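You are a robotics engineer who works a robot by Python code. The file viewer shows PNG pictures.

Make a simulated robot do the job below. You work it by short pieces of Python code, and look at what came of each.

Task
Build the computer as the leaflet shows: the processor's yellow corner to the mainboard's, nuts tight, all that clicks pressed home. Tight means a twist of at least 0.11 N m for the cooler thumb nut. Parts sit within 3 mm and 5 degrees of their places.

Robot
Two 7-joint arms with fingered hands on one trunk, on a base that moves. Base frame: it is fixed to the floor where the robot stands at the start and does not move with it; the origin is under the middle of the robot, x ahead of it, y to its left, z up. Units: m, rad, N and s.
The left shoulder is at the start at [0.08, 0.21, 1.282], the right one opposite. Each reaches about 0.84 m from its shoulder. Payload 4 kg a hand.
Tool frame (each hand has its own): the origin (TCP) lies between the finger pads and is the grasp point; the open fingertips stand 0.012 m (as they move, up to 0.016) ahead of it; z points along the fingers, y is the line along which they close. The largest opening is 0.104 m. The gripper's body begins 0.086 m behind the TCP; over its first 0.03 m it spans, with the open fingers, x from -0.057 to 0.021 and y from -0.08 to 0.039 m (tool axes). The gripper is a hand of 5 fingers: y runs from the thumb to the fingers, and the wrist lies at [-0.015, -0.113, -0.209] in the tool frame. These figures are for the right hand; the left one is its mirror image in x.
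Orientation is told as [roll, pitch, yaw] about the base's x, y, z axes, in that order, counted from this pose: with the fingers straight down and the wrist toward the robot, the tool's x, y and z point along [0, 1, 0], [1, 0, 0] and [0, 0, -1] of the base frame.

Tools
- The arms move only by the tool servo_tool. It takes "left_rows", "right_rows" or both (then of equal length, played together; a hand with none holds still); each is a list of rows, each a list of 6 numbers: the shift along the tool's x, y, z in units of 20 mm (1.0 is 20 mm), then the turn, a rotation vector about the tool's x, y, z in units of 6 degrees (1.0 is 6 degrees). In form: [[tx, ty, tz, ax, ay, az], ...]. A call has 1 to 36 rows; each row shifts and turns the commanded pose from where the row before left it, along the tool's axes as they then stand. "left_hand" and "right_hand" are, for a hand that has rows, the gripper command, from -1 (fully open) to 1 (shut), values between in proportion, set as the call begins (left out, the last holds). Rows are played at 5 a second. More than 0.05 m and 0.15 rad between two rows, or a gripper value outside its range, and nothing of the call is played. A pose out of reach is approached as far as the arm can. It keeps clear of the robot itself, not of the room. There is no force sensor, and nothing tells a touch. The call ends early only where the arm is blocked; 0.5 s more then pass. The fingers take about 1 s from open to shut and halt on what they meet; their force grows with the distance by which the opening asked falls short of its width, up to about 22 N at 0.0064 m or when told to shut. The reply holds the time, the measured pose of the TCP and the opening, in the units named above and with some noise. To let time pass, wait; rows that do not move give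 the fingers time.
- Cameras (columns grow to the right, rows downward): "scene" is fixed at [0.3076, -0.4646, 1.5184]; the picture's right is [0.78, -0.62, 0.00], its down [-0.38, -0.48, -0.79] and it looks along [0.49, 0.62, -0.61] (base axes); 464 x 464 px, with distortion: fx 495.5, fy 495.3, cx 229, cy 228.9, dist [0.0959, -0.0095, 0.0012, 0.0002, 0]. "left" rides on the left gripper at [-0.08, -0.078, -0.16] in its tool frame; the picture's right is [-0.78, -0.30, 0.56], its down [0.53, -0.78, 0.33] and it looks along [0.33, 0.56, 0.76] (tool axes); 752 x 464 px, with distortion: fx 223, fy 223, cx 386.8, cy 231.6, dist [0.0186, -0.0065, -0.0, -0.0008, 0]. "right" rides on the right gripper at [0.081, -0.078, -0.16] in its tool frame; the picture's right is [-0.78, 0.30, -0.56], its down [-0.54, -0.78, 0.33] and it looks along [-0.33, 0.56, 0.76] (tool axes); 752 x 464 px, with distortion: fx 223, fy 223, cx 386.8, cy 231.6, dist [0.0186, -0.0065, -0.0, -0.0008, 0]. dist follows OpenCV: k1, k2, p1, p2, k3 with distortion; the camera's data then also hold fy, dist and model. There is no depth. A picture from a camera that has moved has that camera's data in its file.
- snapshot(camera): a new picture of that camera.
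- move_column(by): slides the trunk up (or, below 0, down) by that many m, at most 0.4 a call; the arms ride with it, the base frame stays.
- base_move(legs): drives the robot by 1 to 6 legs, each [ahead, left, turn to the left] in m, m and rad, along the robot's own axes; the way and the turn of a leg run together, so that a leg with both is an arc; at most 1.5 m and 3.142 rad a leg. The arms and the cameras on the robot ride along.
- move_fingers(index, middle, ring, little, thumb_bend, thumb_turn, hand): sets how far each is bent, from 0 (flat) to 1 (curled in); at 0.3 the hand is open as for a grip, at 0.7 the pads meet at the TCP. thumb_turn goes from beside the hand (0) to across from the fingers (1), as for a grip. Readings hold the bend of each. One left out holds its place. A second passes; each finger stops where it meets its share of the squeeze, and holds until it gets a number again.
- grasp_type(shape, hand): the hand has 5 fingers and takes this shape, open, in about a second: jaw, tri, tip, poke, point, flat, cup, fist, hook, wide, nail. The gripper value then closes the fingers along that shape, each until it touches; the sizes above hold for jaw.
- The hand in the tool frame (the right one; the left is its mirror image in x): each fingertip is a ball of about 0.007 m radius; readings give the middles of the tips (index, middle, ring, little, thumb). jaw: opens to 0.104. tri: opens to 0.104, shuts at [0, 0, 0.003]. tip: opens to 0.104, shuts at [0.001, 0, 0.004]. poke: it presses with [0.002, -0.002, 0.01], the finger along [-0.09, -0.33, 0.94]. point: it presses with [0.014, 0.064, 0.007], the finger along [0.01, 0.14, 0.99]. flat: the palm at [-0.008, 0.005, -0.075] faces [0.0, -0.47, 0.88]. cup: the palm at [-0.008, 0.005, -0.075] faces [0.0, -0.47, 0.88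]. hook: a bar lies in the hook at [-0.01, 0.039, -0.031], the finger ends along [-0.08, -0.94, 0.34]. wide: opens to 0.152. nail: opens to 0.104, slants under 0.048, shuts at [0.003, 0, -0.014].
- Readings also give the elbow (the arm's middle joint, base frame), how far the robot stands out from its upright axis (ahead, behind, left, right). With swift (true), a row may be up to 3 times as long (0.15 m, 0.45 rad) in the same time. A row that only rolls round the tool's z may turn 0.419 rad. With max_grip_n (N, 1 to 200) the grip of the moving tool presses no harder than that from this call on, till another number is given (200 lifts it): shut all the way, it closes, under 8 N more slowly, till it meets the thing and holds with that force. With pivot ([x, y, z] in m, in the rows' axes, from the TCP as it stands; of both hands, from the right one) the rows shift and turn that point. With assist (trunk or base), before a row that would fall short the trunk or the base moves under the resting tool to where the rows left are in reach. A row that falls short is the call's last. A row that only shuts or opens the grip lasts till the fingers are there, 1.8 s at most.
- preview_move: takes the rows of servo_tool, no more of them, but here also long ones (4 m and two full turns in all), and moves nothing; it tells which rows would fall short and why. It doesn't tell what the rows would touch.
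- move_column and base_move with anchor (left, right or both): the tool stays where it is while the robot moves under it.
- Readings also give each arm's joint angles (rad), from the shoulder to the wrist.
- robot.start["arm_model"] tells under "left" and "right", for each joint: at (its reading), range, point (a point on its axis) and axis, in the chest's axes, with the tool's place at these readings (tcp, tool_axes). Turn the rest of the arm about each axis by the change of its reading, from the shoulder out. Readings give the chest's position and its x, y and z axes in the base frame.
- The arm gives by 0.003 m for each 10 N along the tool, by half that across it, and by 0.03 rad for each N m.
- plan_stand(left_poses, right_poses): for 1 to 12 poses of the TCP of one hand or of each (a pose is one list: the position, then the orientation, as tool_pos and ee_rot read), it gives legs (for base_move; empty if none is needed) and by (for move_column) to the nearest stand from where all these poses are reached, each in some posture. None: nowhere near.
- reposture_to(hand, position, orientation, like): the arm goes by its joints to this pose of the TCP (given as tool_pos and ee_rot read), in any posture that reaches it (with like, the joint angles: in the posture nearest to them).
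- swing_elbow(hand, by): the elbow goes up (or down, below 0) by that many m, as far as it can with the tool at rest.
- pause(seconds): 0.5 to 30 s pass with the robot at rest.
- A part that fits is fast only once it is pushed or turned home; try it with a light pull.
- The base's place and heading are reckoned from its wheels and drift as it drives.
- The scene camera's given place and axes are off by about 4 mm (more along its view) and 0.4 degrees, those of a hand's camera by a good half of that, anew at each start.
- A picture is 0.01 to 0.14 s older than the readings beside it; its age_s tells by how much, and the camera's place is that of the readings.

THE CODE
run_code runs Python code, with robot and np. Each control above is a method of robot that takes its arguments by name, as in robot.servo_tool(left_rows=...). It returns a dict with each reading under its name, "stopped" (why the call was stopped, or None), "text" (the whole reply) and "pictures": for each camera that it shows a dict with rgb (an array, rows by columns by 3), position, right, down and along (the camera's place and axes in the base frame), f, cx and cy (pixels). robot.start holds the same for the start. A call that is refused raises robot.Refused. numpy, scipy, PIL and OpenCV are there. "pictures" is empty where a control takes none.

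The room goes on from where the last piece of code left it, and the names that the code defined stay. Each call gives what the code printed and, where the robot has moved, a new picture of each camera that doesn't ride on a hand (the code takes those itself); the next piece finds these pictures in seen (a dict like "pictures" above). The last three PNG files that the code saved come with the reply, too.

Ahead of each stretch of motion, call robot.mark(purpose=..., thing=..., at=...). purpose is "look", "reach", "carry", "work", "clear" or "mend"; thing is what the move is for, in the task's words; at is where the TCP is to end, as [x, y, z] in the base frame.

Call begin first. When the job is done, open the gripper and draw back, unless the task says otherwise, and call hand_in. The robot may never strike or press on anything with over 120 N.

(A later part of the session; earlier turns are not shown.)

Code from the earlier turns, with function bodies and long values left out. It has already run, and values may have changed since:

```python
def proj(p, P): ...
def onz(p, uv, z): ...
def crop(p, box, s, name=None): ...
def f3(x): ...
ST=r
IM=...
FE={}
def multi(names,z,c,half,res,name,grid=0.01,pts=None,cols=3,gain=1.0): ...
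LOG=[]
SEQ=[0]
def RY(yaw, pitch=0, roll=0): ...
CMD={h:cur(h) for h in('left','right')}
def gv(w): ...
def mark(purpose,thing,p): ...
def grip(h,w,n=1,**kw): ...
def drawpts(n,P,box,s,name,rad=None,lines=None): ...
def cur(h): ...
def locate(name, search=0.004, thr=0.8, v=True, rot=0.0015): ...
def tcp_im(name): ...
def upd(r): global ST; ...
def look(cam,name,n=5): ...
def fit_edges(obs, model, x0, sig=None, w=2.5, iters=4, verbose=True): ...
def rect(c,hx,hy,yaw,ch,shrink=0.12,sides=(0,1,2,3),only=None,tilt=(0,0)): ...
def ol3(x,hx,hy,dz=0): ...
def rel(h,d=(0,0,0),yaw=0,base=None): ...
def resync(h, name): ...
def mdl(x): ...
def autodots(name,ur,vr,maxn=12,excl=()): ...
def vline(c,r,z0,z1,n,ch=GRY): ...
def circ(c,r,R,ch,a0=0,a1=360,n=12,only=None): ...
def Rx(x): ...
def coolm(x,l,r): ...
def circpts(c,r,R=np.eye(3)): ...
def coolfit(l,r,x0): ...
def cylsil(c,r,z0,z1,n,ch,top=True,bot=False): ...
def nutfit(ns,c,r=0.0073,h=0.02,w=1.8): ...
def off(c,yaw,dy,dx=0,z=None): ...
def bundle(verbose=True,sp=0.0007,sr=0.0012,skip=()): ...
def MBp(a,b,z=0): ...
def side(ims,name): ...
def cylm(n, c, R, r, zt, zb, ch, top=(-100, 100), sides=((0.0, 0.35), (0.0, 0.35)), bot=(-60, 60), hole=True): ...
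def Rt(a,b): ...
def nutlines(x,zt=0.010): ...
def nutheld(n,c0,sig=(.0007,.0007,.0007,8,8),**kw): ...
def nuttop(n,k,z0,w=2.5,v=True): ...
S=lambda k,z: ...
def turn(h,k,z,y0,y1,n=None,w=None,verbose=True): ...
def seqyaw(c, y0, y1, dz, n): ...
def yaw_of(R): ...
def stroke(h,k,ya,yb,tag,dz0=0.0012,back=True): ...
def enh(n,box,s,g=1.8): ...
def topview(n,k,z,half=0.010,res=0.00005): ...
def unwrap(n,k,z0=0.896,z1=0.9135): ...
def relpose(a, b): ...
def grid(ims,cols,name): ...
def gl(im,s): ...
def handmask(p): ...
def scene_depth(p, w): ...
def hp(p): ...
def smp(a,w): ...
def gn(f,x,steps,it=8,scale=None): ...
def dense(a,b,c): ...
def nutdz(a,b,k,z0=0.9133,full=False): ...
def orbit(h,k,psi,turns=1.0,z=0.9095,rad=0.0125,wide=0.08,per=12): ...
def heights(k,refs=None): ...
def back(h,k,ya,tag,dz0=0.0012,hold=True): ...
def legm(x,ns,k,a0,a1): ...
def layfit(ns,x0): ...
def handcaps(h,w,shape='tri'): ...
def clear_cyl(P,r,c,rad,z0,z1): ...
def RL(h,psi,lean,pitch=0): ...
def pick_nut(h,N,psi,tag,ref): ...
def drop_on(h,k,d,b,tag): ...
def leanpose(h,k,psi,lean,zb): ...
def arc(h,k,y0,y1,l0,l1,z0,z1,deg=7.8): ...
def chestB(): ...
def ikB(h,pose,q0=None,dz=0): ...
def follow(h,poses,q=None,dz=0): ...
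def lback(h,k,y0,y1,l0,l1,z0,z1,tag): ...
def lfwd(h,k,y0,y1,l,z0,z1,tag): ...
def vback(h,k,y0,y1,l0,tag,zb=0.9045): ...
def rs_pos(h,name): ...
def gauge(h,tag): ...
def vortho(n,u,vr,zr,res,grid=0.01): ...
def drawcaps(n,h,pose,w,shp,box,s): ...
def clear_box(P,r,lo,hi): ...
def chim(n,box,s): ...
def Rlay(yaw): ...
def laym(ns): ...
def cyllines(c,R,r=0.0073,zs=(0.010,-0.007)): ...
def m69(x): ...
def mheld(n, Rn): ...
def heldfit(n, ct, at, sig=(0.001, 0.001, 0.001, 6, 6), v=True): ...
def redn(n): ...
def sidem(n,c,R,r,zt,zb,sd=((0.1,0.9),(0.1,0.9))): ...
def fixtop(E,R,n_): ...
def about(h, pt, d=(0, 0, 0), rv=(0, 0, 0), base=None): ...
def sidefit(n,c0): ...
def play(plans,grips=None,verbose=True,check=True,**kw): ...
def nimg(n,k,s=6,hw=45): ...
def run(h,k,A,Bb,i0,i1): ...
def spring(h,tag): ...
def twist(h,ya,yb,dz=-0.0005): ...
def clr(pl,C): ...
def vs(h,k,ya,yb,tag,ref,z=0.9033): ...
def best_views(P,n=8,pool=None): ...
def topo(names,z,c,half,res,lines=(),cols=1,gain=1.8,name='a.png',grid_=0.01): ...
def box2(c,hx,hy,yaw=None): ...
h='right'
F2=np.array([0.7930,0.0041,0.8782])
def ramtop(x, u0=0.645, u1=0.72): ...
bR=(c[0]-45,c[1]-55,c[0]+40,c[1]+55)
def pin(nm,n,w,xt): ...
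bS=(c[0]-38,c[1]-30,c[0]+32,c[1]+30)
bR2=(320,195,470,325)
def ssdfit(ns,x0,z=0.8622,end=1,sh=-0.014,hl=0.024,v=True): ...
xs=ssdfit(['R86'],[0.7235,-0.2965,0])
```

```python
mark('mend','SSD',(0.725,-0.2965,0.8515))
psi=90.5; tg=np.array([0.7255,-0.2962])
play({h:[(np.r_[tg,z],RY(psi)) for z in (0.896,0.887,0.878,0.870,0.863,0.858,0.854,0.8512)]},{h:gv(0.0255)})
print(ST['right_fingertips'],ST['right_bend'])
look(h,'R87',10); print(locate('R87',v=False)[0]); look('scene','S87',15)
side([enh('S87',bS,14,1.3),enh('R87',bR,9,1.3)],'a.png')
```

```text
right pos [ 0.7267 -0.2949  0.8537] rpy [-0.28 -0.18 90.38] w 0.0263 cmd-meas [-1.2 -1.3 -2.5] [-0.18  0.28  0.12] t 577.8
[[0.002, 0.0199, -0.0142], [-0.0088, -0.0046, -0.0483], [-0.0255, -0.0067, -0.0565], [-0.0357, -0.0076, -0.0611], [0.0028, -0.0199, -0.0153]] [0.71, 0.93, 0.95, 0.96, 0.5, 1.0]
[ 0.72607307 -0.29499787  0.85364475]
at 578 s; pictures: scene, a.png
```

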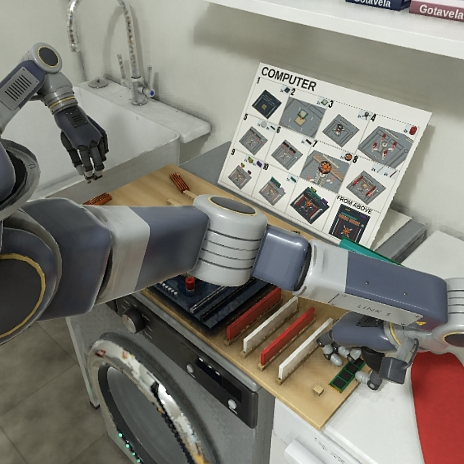

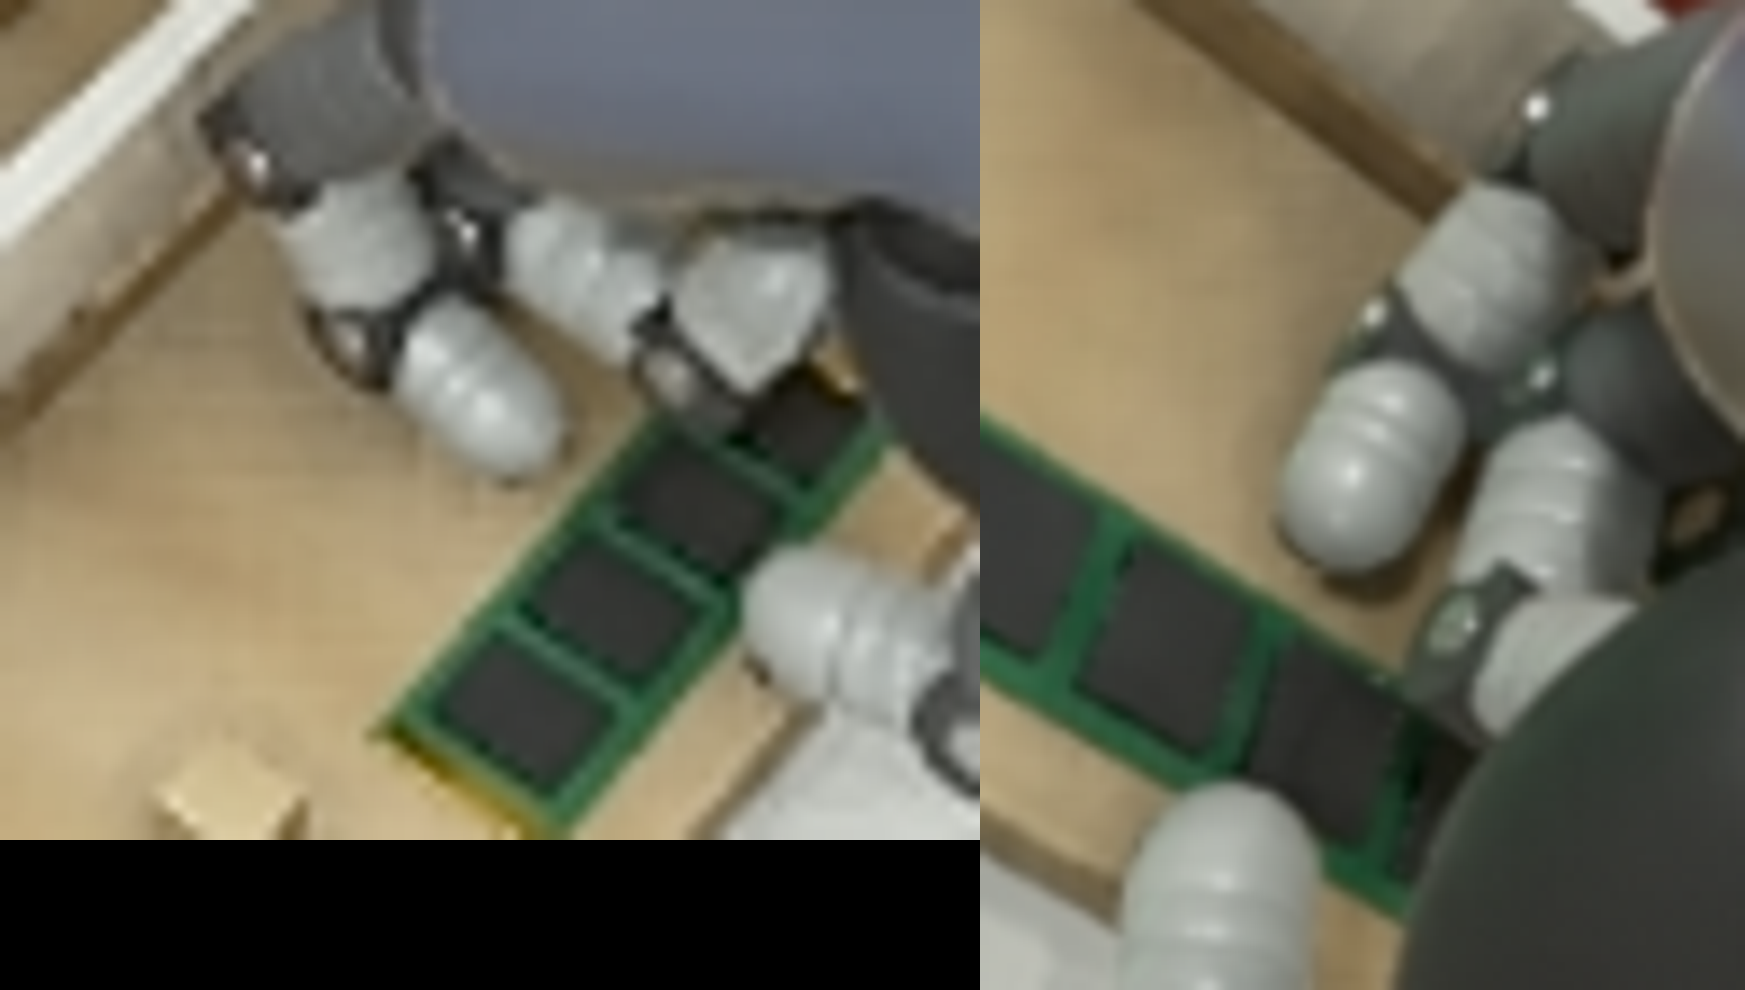

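```python
grip(h,0.0,max_grip_n=5)
print(ST['right_fingertips'],ST['right_bend'])
look(h,'R88',10); print(locate('R88',v=False)[0]); look('scene','S88',15)
side([enh('S88',bS,14,1.3),enh('R88',bR,9,1.3)],'a.png')
```

```text
right pos [ 0.7257 -0.2943  0.8553] rpy [-0.22 -0.11 90.42] w 0.0189 cmd-meas [-0.2 -1.9 -4.1] [-0.12  0.22  0.08] t 578.5
[[0.0033, 0.0161, -0.0135], [-0.0088, -0.0046, -0.0483], [-0.0255, -0.0067, -0.0565], [-0.0357, -0.0076, -0.0611], [0.0019, -0.0165, -0.0156]] [0.73, 0.93, 0.95, 0.96, 0.5, 1.0]
[ 0.72576847 -0.29439113  0.85463129]
at 579 s; pictures: scene, a.png
```

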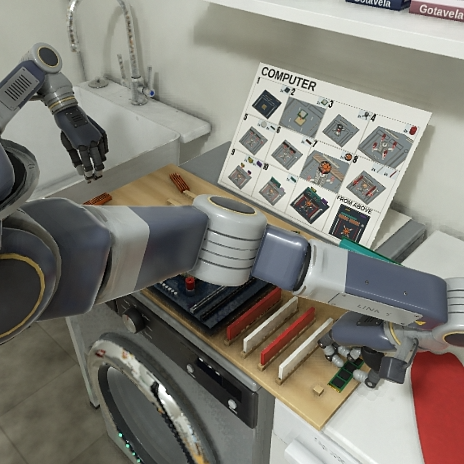

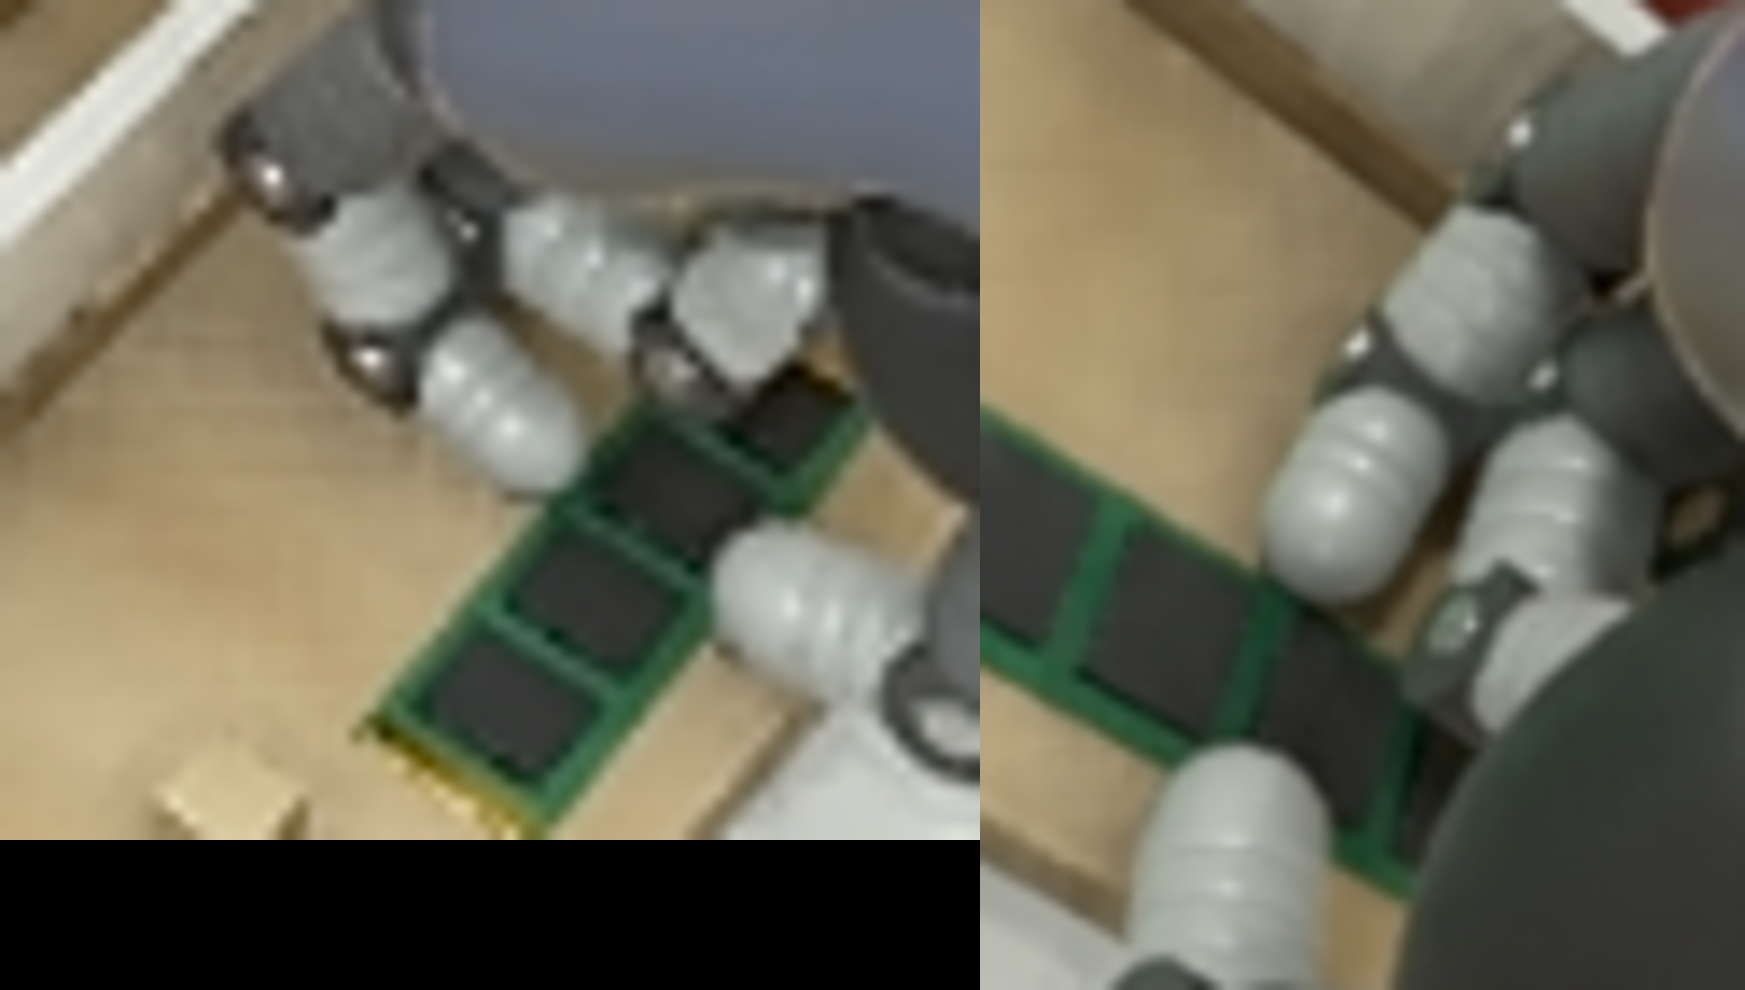

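```python
grip(h,0.0,n=2,max_grip_n=12)
print(ST['right_fingertips'],ST['right_bend'])
look(h,'R89',10); print(locate('R89',v=False)[0]); look('scene','S89',15)
side([enh('S89',bS,14,1.3),enh('R89',bR,9,1.3)],'a.png')
```

```text
right pos [ 0.7266 -0.2946  0.8536] rpy [-0.26 -0.18 90.39] w 0.0185 cmd-meas [-1.1 -1.6 -2.4] [-0.18  0.26  0.12] t 579.1
[[0.0031, 0.0168, -0.0149], [-0.0087, -0.0046, -0.0516], [-0.0253, -0.0065, -0.0598], [-0.0359, -0.0086, -0.0653], [0.0019, -0.0159, -0.0152]] [0.73, 0.96, 0.98, 0.99, 0.5, 1.0]
[ 0.72605456 -0.29451227  0.85365756]
at 579 s; pictures: scene, a.png
```

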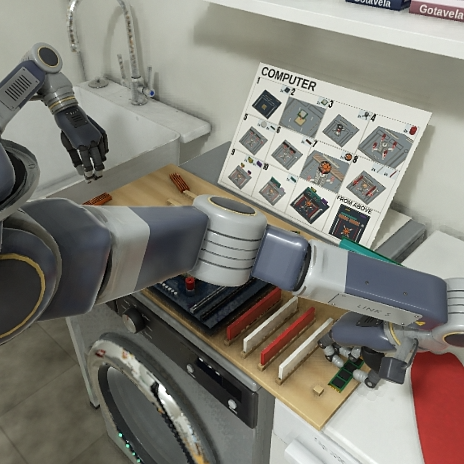

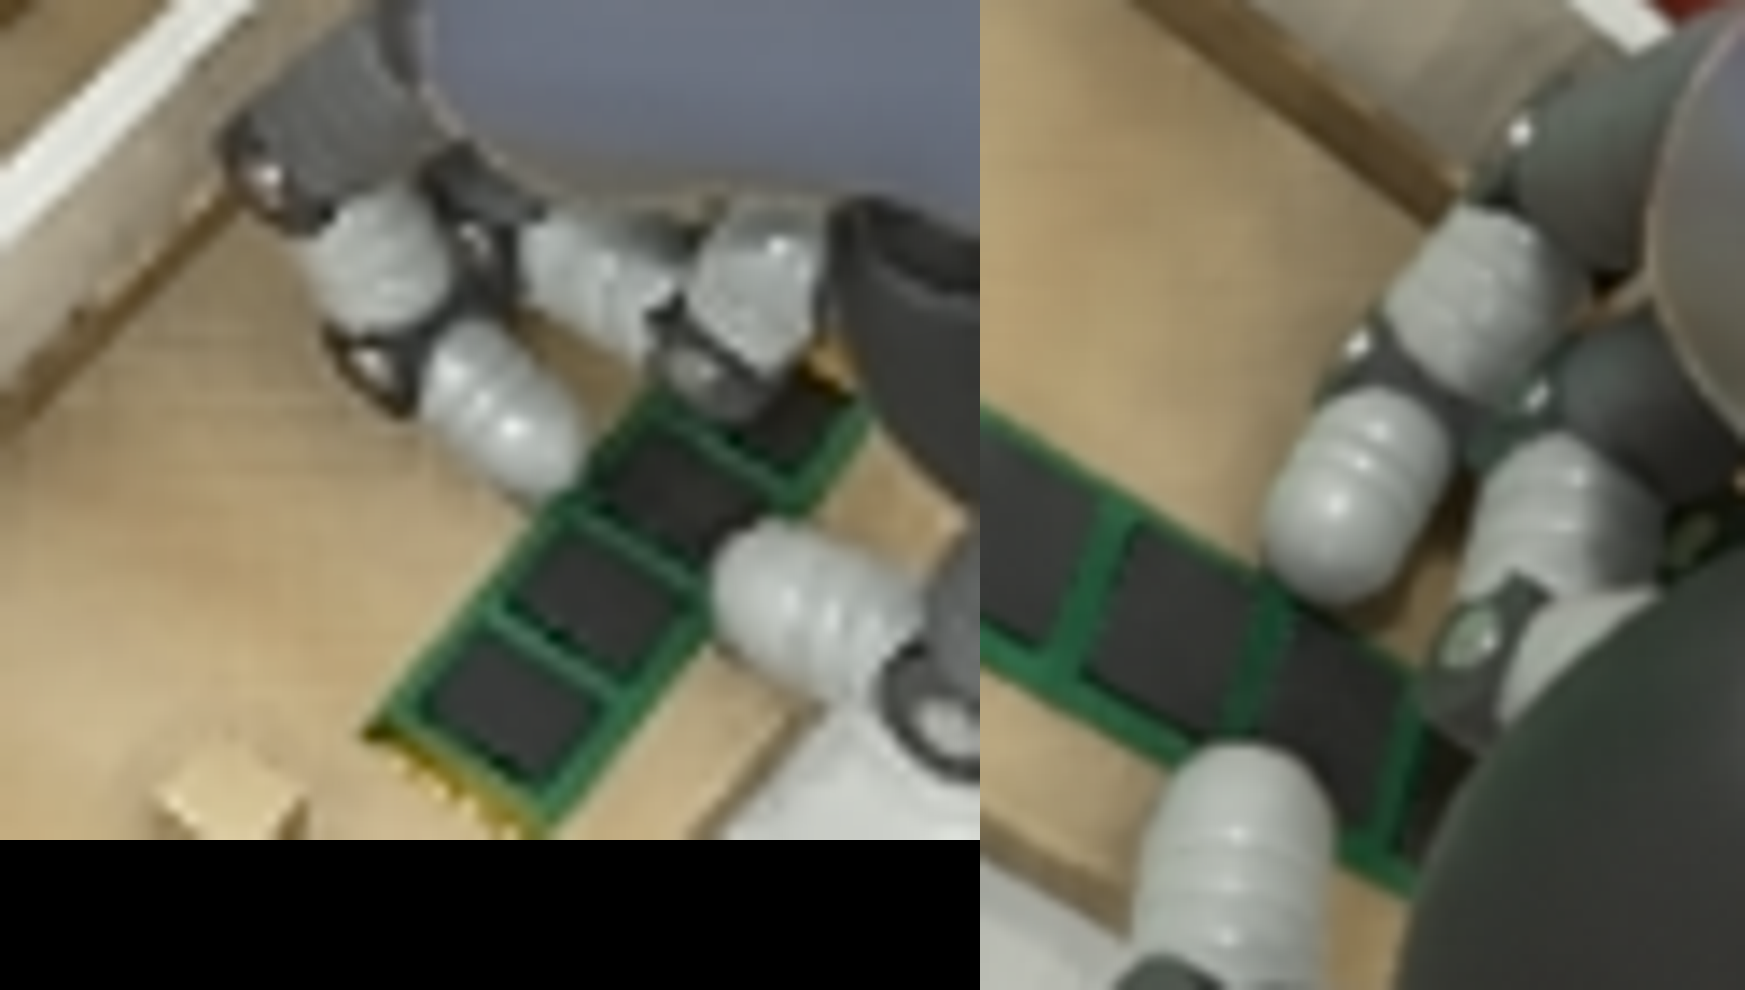

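```python
play({h:[rel(h,(0,0,z)) for z in (0.003,0.007,0.012)]})
print(ST['right_fingertips'],ST['right_bend'])
look(h,'R90',10); print(locate('R90',v=False)[0]); look('scene','S90',15)
side([enh('S90',bS,14,1.3),enh('R90',bR2,7,1.3)],'a.png')
```

```text
right pos [ 0.7258 -0.2965  0.8633] rpy [-0.23 -0.   90.38] w 0.0084 cmd-meas [-0.3  0.3 -0.1] [-0.    0.23  0.12] t 580.2
[[0.0041, 0.0097, -0.0144], [-0.009, -0.0035, -0.0501], [-0.0255, -0.0067, -0.057], [-0.0366, -0.0079, -0.0644], [0.0029, -0.0114, -0.0162]] [0.75, 0.95, 0.96, 0.97, 0.5, 1.0]
[ 0.72517256 -0.29591892  0.86324136]
at 580 s; pictures: scene
```

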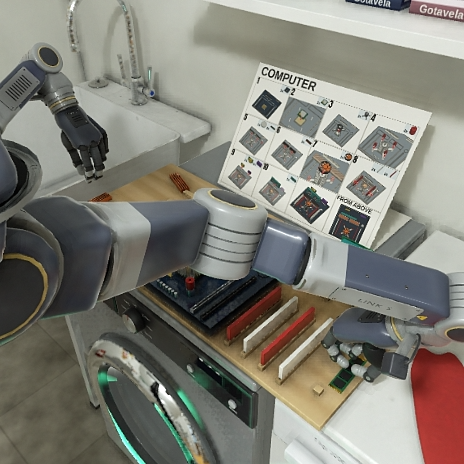

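```python
side([enh('S90',bS,12,1.3),enh('R90',bR2,6,1.3)],'b.png')
xs=ssdfit(['R90'],[0.723,-0.2955,0])
```

```text
fit [ 0.722  -0.2967  1.2895] sd [1.000e-04 1.000e-04 2.526e-01] n 52 rms 0.1522
at 580 s; pictures: b.png
```

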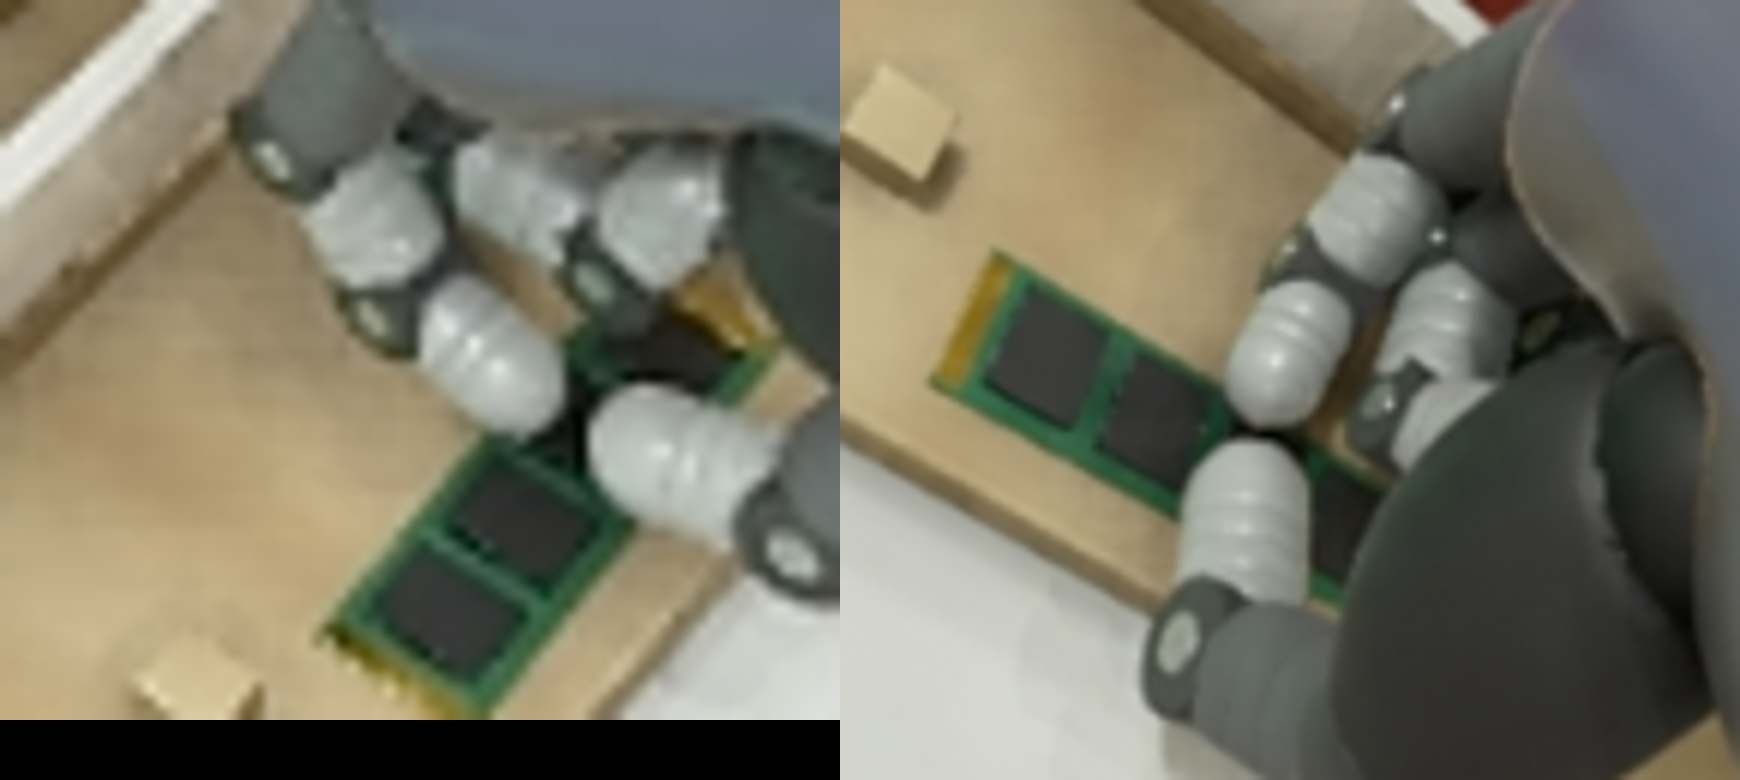

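```python
p,R=tcp_im('R87'); T=IM['R87']['tips']['right']
for nm,w,i in (('thumb',(762,672),4),('index',(510,483),0)):
    X=onz(IM['S87'],np.array([np.array(bS[:2])+(np.array(w)+.5)/14-.5]),0.8615)[0]; print(nm,np.round((R.T@(X-p)-T[i])*1e3,1))
ims=[]
for n,i in (('R81',4),('R81',0)):
    p,R=tcp_im(n); X=p+R@IM[n]['tips']['right'][i]; c=proj(IM[n],X)[0].astype(int); ims.append(drawpts(n,np.array([X]),(c[0]-20,c[1]-20,c[0]+20,c[1]+20),14,None,rad=0.007))
for n,i in (('S81',4),('S81',0)):
    p,R=tcp_im('R81'); X=p+R@IM['R81']['tips']['right'][i]; c=proj(IM[n],X)[0].astype(int); ims.append(drawpts(n,np.array([X]),(c[0]-20,c[1]-20,c[0]+20,c[1]+20),14,None,rad=0.007))
# the left hand (tri, 22 mm) as the right camera saw it from the side
c=proj(IM['R81'],cur('left')[0])[0].astype(int); ims.append(enh('R81',(c[0]-20,c[1]-24,c[0]+20,c[1]+16),14,1.5))
c=proj(IM['S81'],cur('left')[0])[0].astype(int); ims.append(enh('S81',(c[0]-20,c[1]-24,c[0]+20,c[1]+16),14,1.5))
grid(ims,3,'a.png')
print(robot.start['text'][:200] if 'text' in robot.start else robot.start.keys())
```

```text
thumb [3.9 2.3 7.4]
index [ 2.2 -4.3  6.4]
t: 0.0
left_tool_pos: [0.533, 0.2592, 1.1579]
left_ee_rot: [0.0, 0.003, 0.0]
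left_gripper_width: 0.1038
left_shape: jaw
left_bend: [0.3, 0.3, 0.3, 0.3, 0.3, 0.97]
left_fingertips: [[-0.0056, 0.0576, 0
at 580 s; pictures: a.png
```

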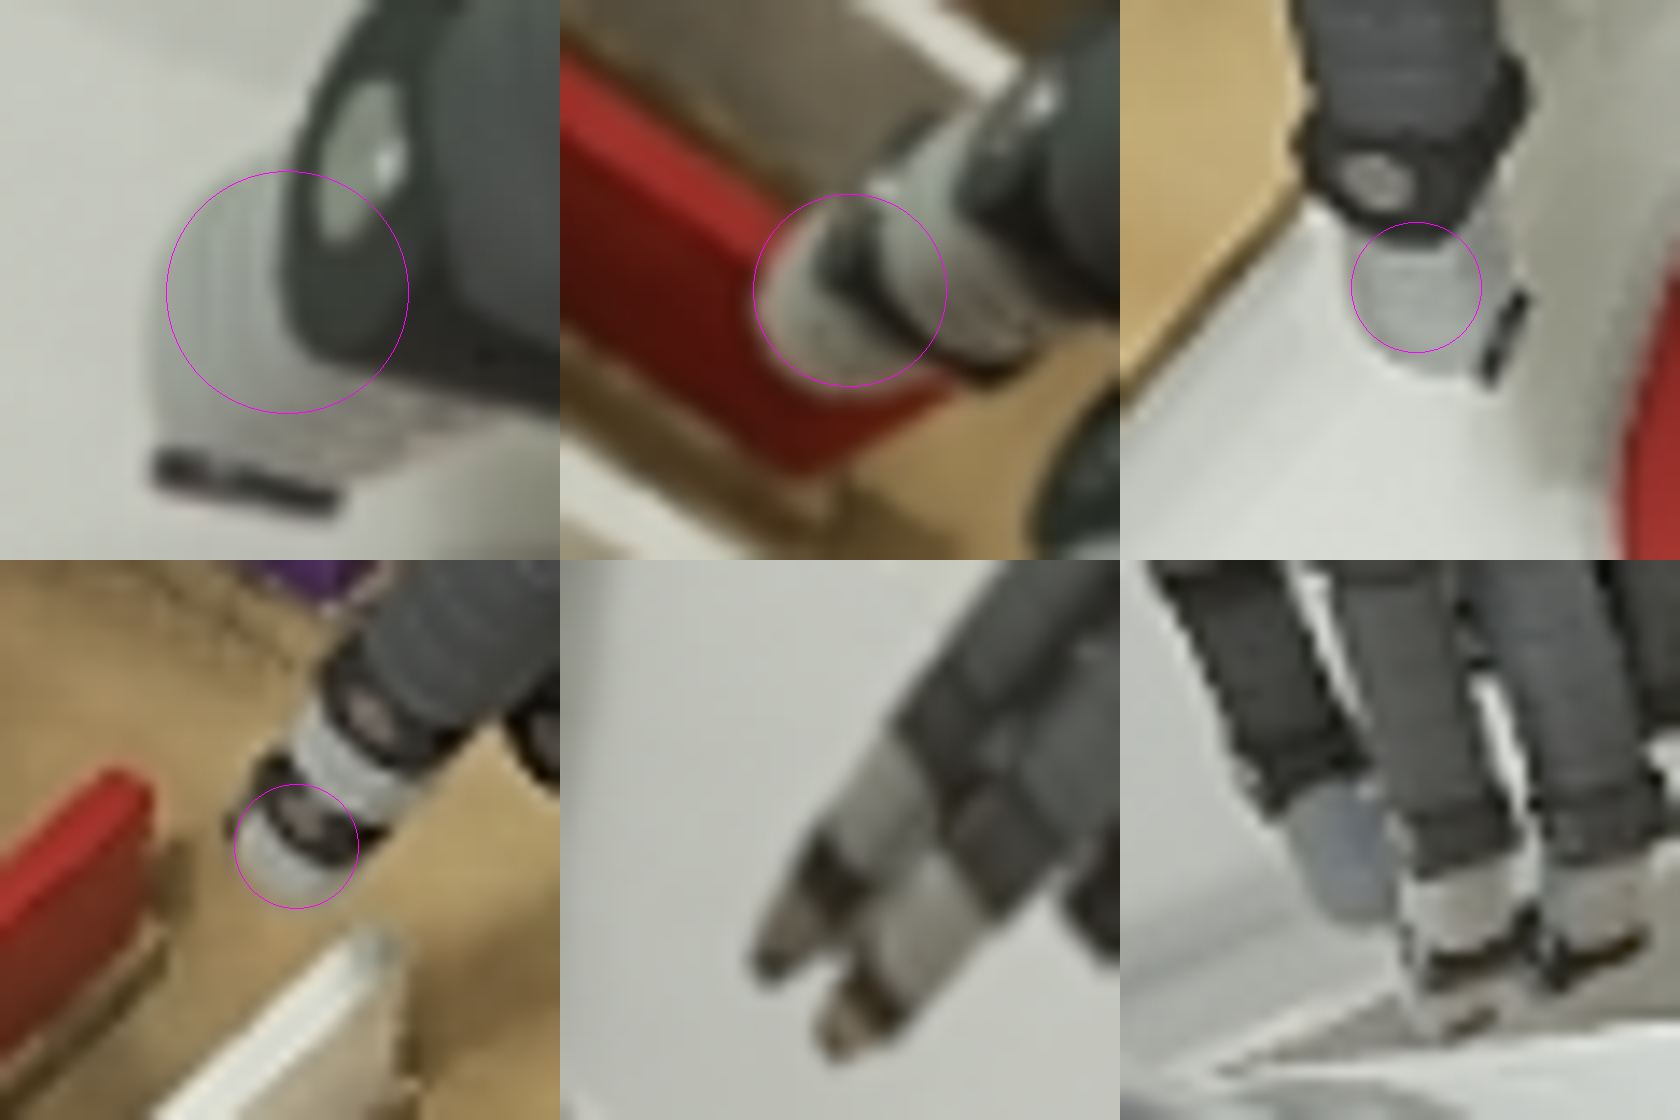

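```python
psi=91.2; tg=np.array([0.7245,-0.2962])
play({h:[(np.r_[tg,0.8645],RY(psi))]*3+[(np.r_[tg,z],RY(psi)) for z in (0.862,0.858,0.854,0.8508)]},{h:gv(0.0265)},max_grip_n=200)
print(ST['right_fingertips'][0],ST['right_fingertips'][4])
grip(h,0.0,n=3)
print(ST['right_fingertips'],ST['right_bend'])
look(h,'R91',10); print(locate('R91',v=False)[0]); look('scene','S91',15)
side([enh('S91',bS,14,1.3),enh('R91',bR,9,1.3)],'a.png')
```

```text
right pos [ 0.725  -0.2956  0.8544] rpy [-1.200e-01 -1.000e-02  9.124e+01] w 0.0272 cmd-meas [-0.5 -0.6 -3.6] [-0.01  0.12 -0.04] t 582.1
[0.0024, 0.02, -0.0145] [0.0015, -0.0208, -0.015]
right pos [ 0.725  -0.2953  0.8535] rpy [-0.18 -0.17 91.27] w 0.0178 cmd-meas [-0.5 -0.9 -2.7] [-0.17  0.17 -0.07] t 583.2
[[0.0026, 0.0157, -0.0139], [-0.0071, -0.0042, -0.0497], [-0.0247, -0.0067, -0.0587], [-0.036, -0.0083, -0.0632], [0.0033, -0.0166, -0.0145]] [0.73, 0.95, 0.97, 0.98, 0.5, 1.0]
[ 0.72521135 -0.29471201  0.85432551]
at 583 s; pictures: scene, a.png
```

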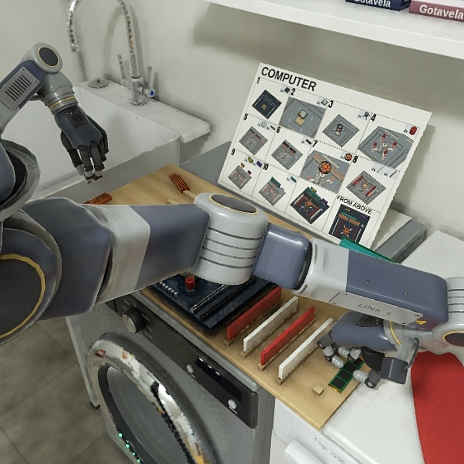

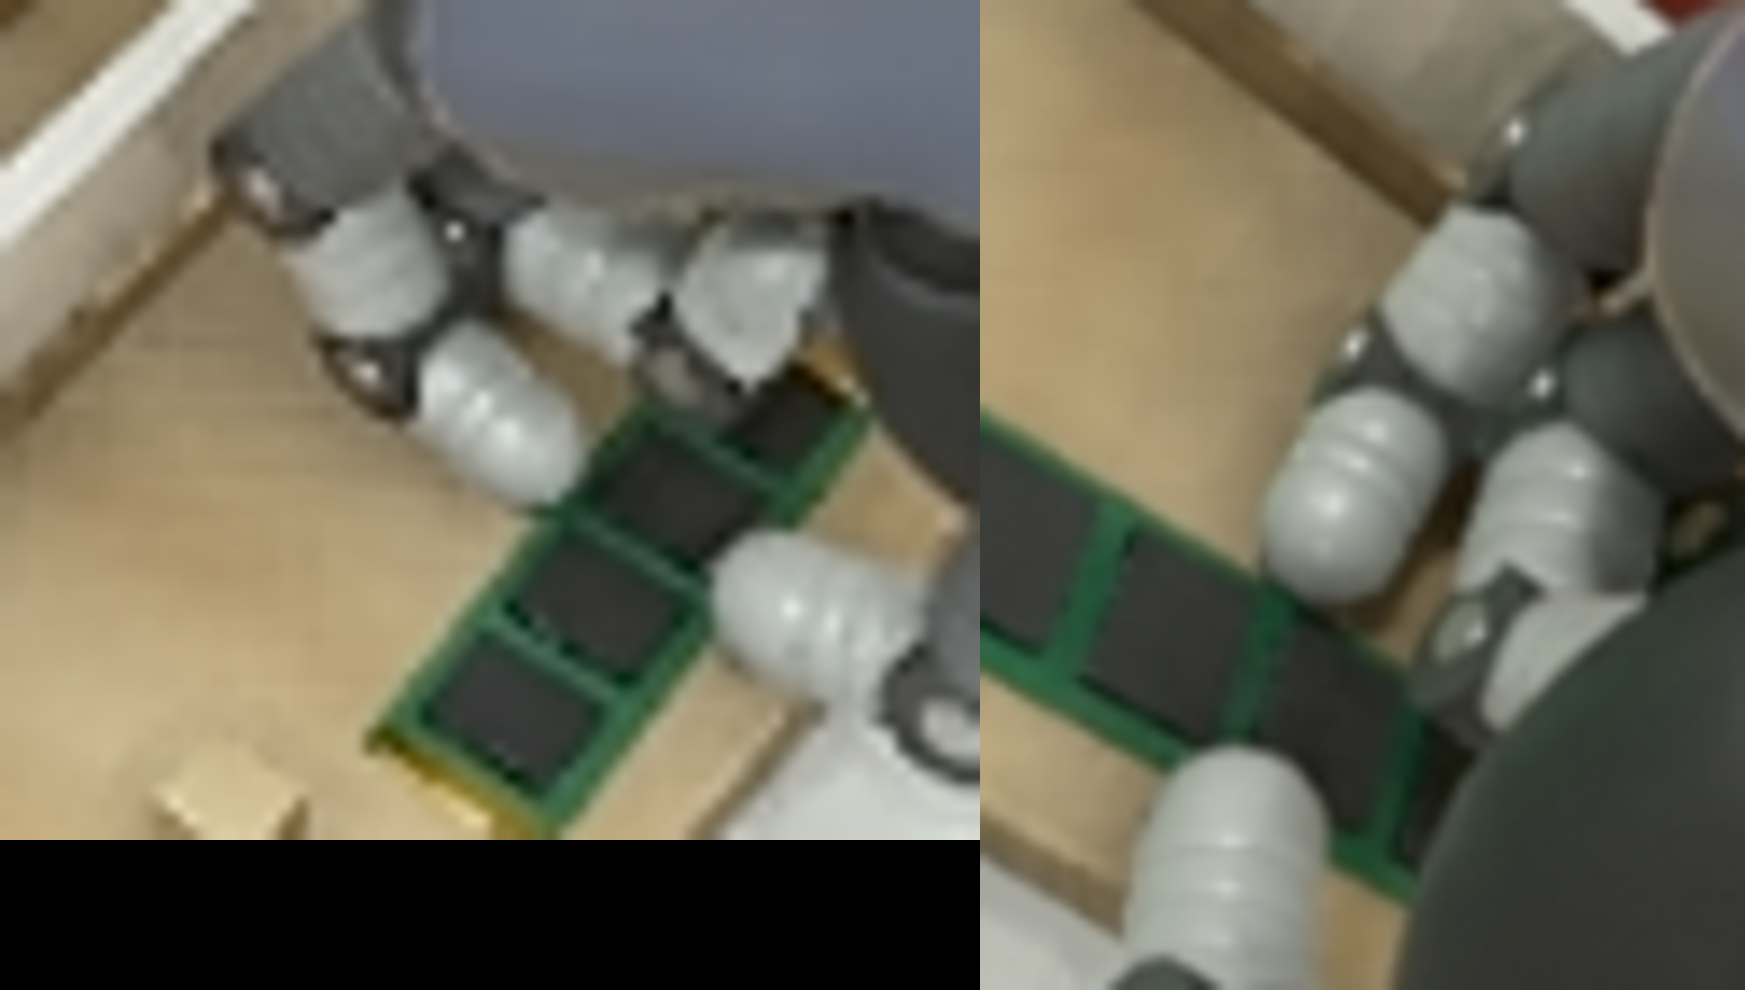

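```python
upd(robot.pause(seconds=2.0))
print(ST['right_fingertips'],ST['right_bend'],ST['right_gripper_width'])
look(h,'R92',20); print(locate('R92',v=False)[0]); look('scene','S92',30)
c=proj(IM['S92'],np.array([0.722,-0.295,0.865]))[0].astype(int)
side([enh('S92',(c[0]-20,c[1]-20,c[0]+22,c[1]+20),22,1.6),enh('R92',(375,240,415,290),18,1.8)],'a.png')
print(LOG[-1][:900])
```

```text
[[0.0026, 0.0157, -0.0139], [-0.0076, -0.0041, -0.0506], [-0.0244, -0.0069, -0.0595], [-0.0357, -0.0076, -0.0651], [0.0033, -0.0166, -0.0145]] [0.73, 0.95, 0.97, 0.98, 0.5, 1.0] 0.0178
[ 0.72471274 -0.29522343  0.85460378]
t: 583.2
left_tool_pos: [0.66, 0.4839, 0.9447]
left_ee_rot: [-0.001, -0.011, -1.434]
left_gripper_width: 0.0235
left_shape: tri
left_bend: [0.62, 0.62, 0.95, 0.96, 0.61, 1.0]
left_fingertips: [[-0.0078, 0.0182, 0.004], [0.0089, 0.0178, 0.0041], [0.0253, -0.0067, -0.0558], [0.0356, -0.0077, -0.062], [0.0, -0.0189, 0.0028]]
left_joint angles: [0.672, 0.852, -0.255, 0.956, 0.846, -2.018, -1.812]
left_elbow: [0.4163, 0.4405, 1.0691]
right_tool_pos: [0.7596, -0.191, 0.8538]
right_ee_rot: [-0.003, -0.003, 1.732]
right_gripper_width: 0.0178
right_shape: nail
right_bend: [0.73, 0.95, 0.97, 0.98, 0.5, 1.0]
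right_fingertips: [[0.0026, 0.0157, -0.0139], [-0.0071, -0.0042, -0.0497], [-0.0247, -0.0067, -0.0587], [-0.036, -0.0083, -0.0632], [0.0033, -0.0166, -0.0145]]
right_joint angles: [0.044, 1.098, 1.538, 0.812, -0.81, -1.803, -2.513]
right_elbow: [0.5945, -0.0892, 1.1443]
right joints allow a tur
at 585 s; pictures: scene, a.png
```

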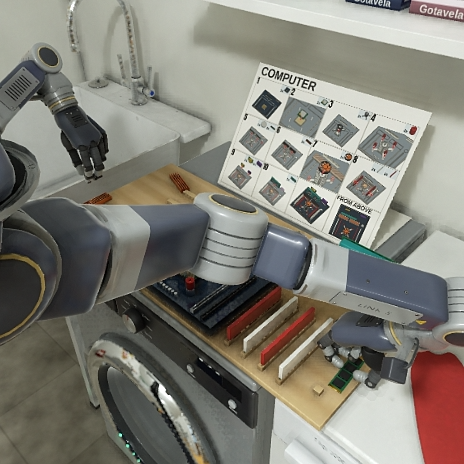

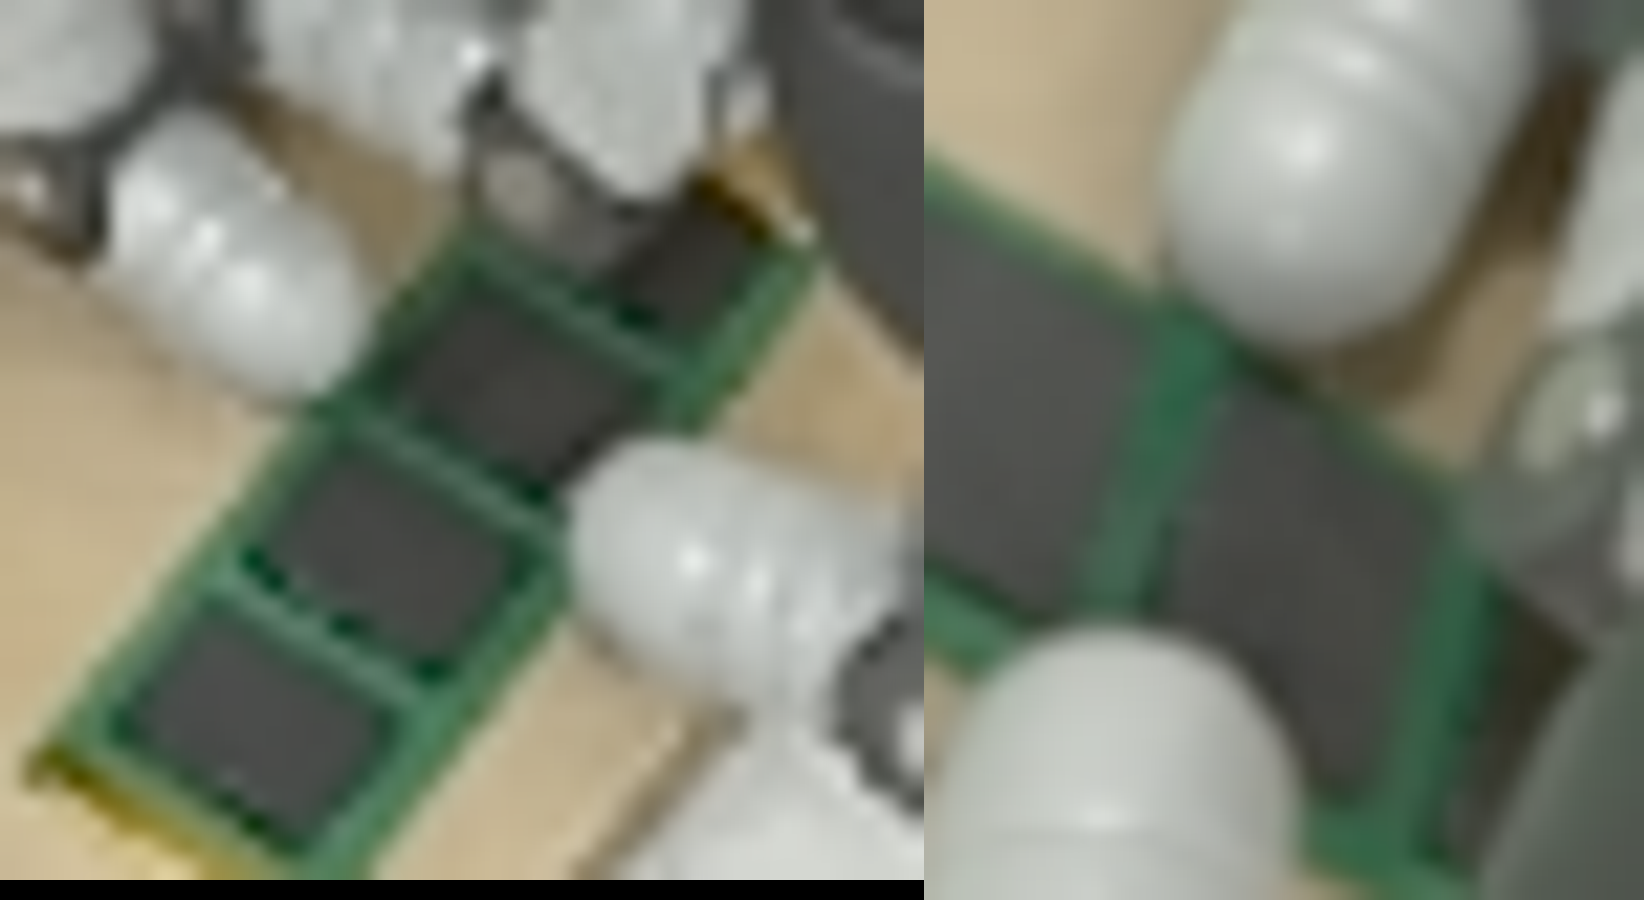

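```python
play({h:[rel(h,(0,0,z)) for z in (0.002,0.004,0.0058)]})
print(ST['right_fingertips'],ST['right_bend'])
look(h,'R93',20); print(locate('R93',v=False)[0]); look('scene','S93',30)
side([enh('S93',(c[0]-20,c[1]-20,c[0]+22,c[1]+20),22,1.6),enh('R93',(375,240,415,290),18,1.8)],'a.png')
ssdfit(['R92'],[0.722,-0.2955,1]); ssdfit(['R93'],[0.722,-0.2955,1])
```

```text
right pos [ 0.7248 -0.2956  0.8558] rpy [-1.200e-01 -4.000e-02  9.119e+01] w 0.0126 cmd-meas [-0.3 -0.6  0.8] [-0.04  0.12  0.01] t 586.3
[[0.0033, 0.0123, -0.0143], [-0.0076, -0.0041, -0.0506], [-0.0244, -0.0069, -0.0595], [-0.0357, -0.0076, -0.0651], [0.0025, -0.0154, -0.0152]] [0.74, 0.95, 0.97, 0.98, 0.5, 1.0]
[ 0.72423214 -0.29573926  0.85596875]
fit [ 0.7218 -0.296   2.8816] sd [1.000e-04 1.000e-04 2.794e-01] n 52 rms 0.1963
fit [ 0.721  -0.2945  3.5595] sd [1.000e-04 1.000e-04 3.551e-01] n 28 rms 0.2117
at 586 s; pictures: scene, a.png
```

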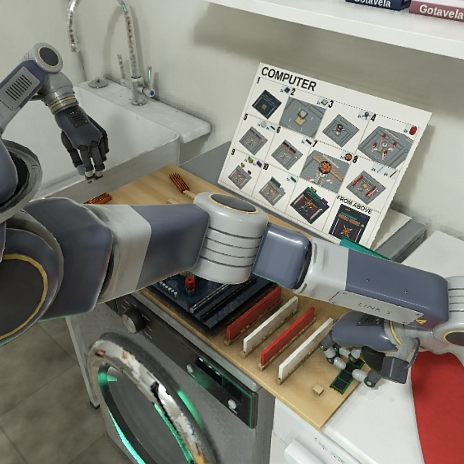

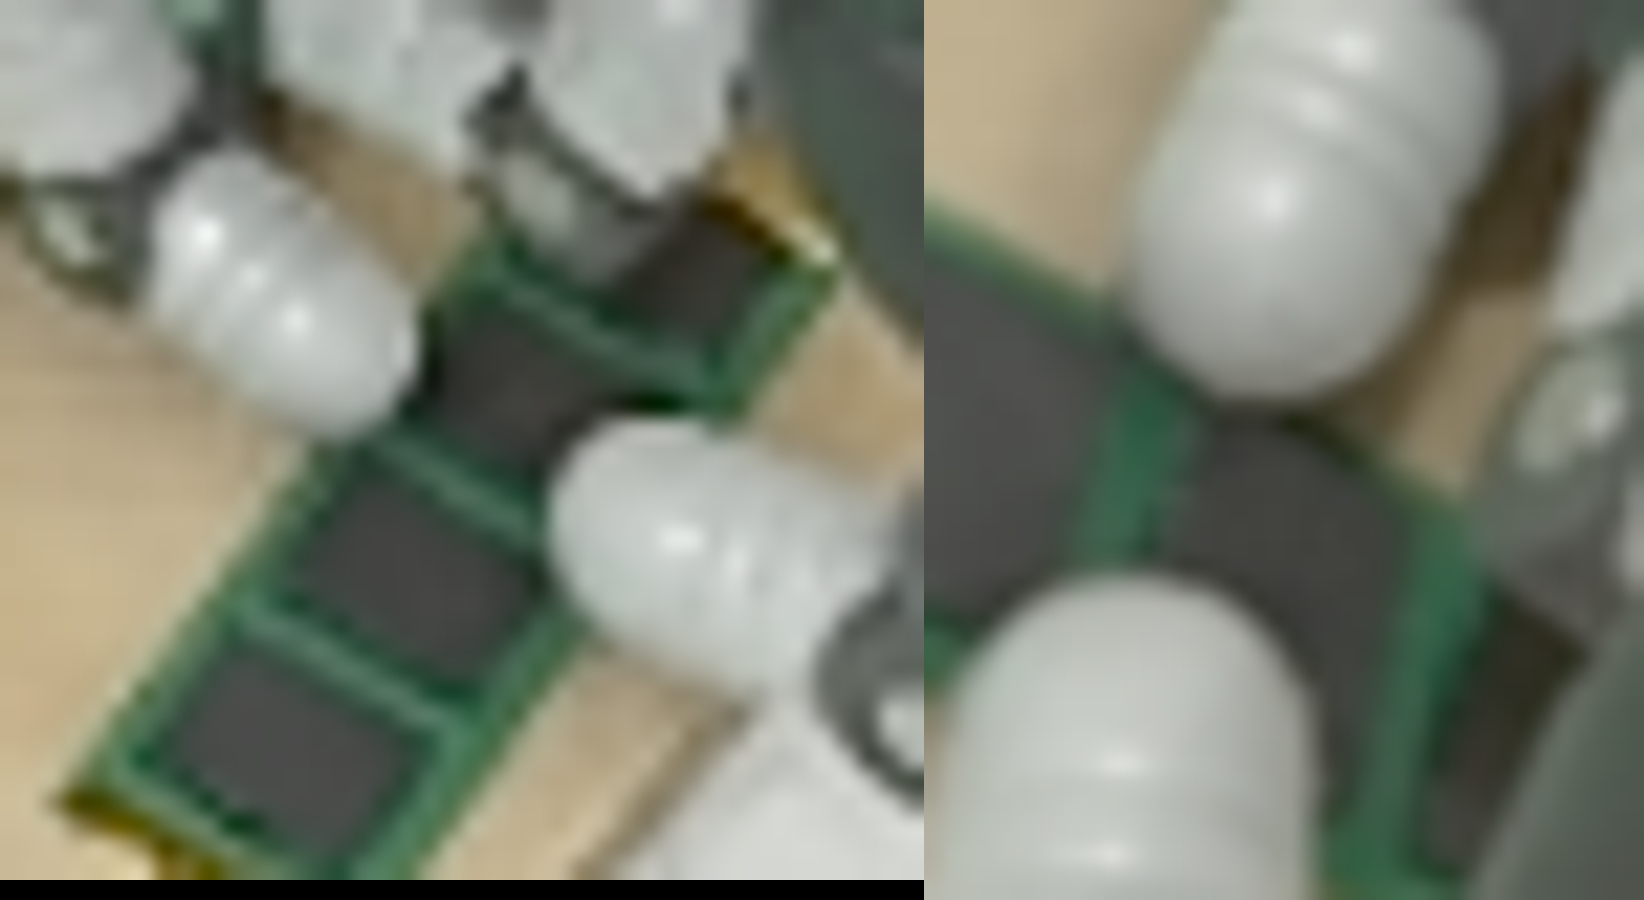

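```python
ims=[]
for n,m in (('R82','R82'),('R83','R83'),('R86','R86'),('S82','R82'),('S83','R83'),('S86','R86')):
    p,R=tcp_im(m); X=p+R@IM[m]['tips']['right'][0]; c=proj(IM[n],X)[0].astype(int); hw=14 if n[0]=='R' else 10
    q=dict(IM[n]); q['rgb']=np.clip(q['rgb']*1.2,0,255); ims.append(crop(q,(c[0]-hw,c[1]-hw+3,c[0]+hw,c[1]+hw+3),560//(2*hw)))
grid(ims,3,'a.png')
# views of one hand's fingertips by the other hand's camera
out=[]
for n,p in IM.items():
    if n=='tmp' or 'tcp' not in p or p.get('cam') not in('left','right'): continue
    o='left' if p['cam']=='right' else 'right'; P,R=p['tcp'][o]; d=P-p['position']; w=proj(p,P)[0]
    if d@p['along']>0 and 10<w[0]<742 and 10<w[1]<454: out.append((round(np.linalg.norm(d),3),n,np.round(R.T@-d/np.linalg.norm(d),2).tolist(),w.astype(int).tolist()))
out.sort(); print(*out[:25],sep='\n')
```

```text
(np.float64(0.297), 'FR11d', [-0.32, -0.83, -0.46], [289, 12])
(np.float64(0.297), 'FR16b', [-0.32, -0.83, -0.46], [293, 14])
(np.float64(0.297), 'FR5d', [-0.32, -0.83, -0.46], [290, 14])
(np.float64(0.297), 'R26', [-0.32, -0.83, -0.46], [291, 11])
(np.float64(0.298), 'FR11b', [-0.32, -0.83, -0.46], [289, 13])
(np.float64(0.298), 'FR11c', [-0.32, -0.83, -0.46], [289, 13])
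(np.float64(0.298), 'FR17b', [-0.32, -0.83, -0.46], [292, 14])
(np.float64(0.298), 'FR2b', [-0.32, -0.83, -0.46], [289, 15])
(np.float64(0.298), 'FR3b', [-0.33, -0.83, -0.46], [287, 11])
(np.float64(0.298), 'FR5b', [-0.33, -0.83, -0.46], [288, 13])
(np.float64(0.298), 'FR5c', [-0.33, -0.83, -0.46], [288, 13])
(np.float64(0.298), 'FR7b', [-0.33, -0.83, -0.46], [289, 11])
(np.float64(0.298), 'FR8b', [-0.33, -0.83, -0.46], [288, 14])
(np.float64(0.299), 'FR10b', [-0.32, -0.83, -0.46], [291, 14])
(np.float64(0.299), 'FR12b', [-0.32, -0.83, -0.46], [288, 12])
(np.float64(0.299), 'FR13b', [-0.32, -0.83, -0.46], [291, 15])
(np.float64(0.299), 'FR14b', [-0.32, -0.83, -0.46], [290, 13])
(np.float64(0.299), 'FR15b', [-0.33, -0.83, -0.46], [288, 11])
(np.float64(0.299), 'FR4b', [-0.33, -0.83, -0.46], [289, 14])
(np.float64(0.299), 'FR6b', [-0.32, -0.83, -0.46], [289, 10])
(np.float64(0.3), 'FR9b', [-0.32, -0.83, -0.46], [290, 14])
(np.float64(0.321), 'R12', [-0.32, -0.3, -0.9], [185, 198])
(np.float64(0.324), 'R13', [-0.34, -0.29, -0.9], [183, 198])
(np.float64(0.333), 'R14', [-0.33, -0.28, -0.9], [183, 203])
(np.float64(0.337), 'FRo', [-0.46, -0.79, -0.41], [440, 124])
at 586 s; pictures: a.png
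```

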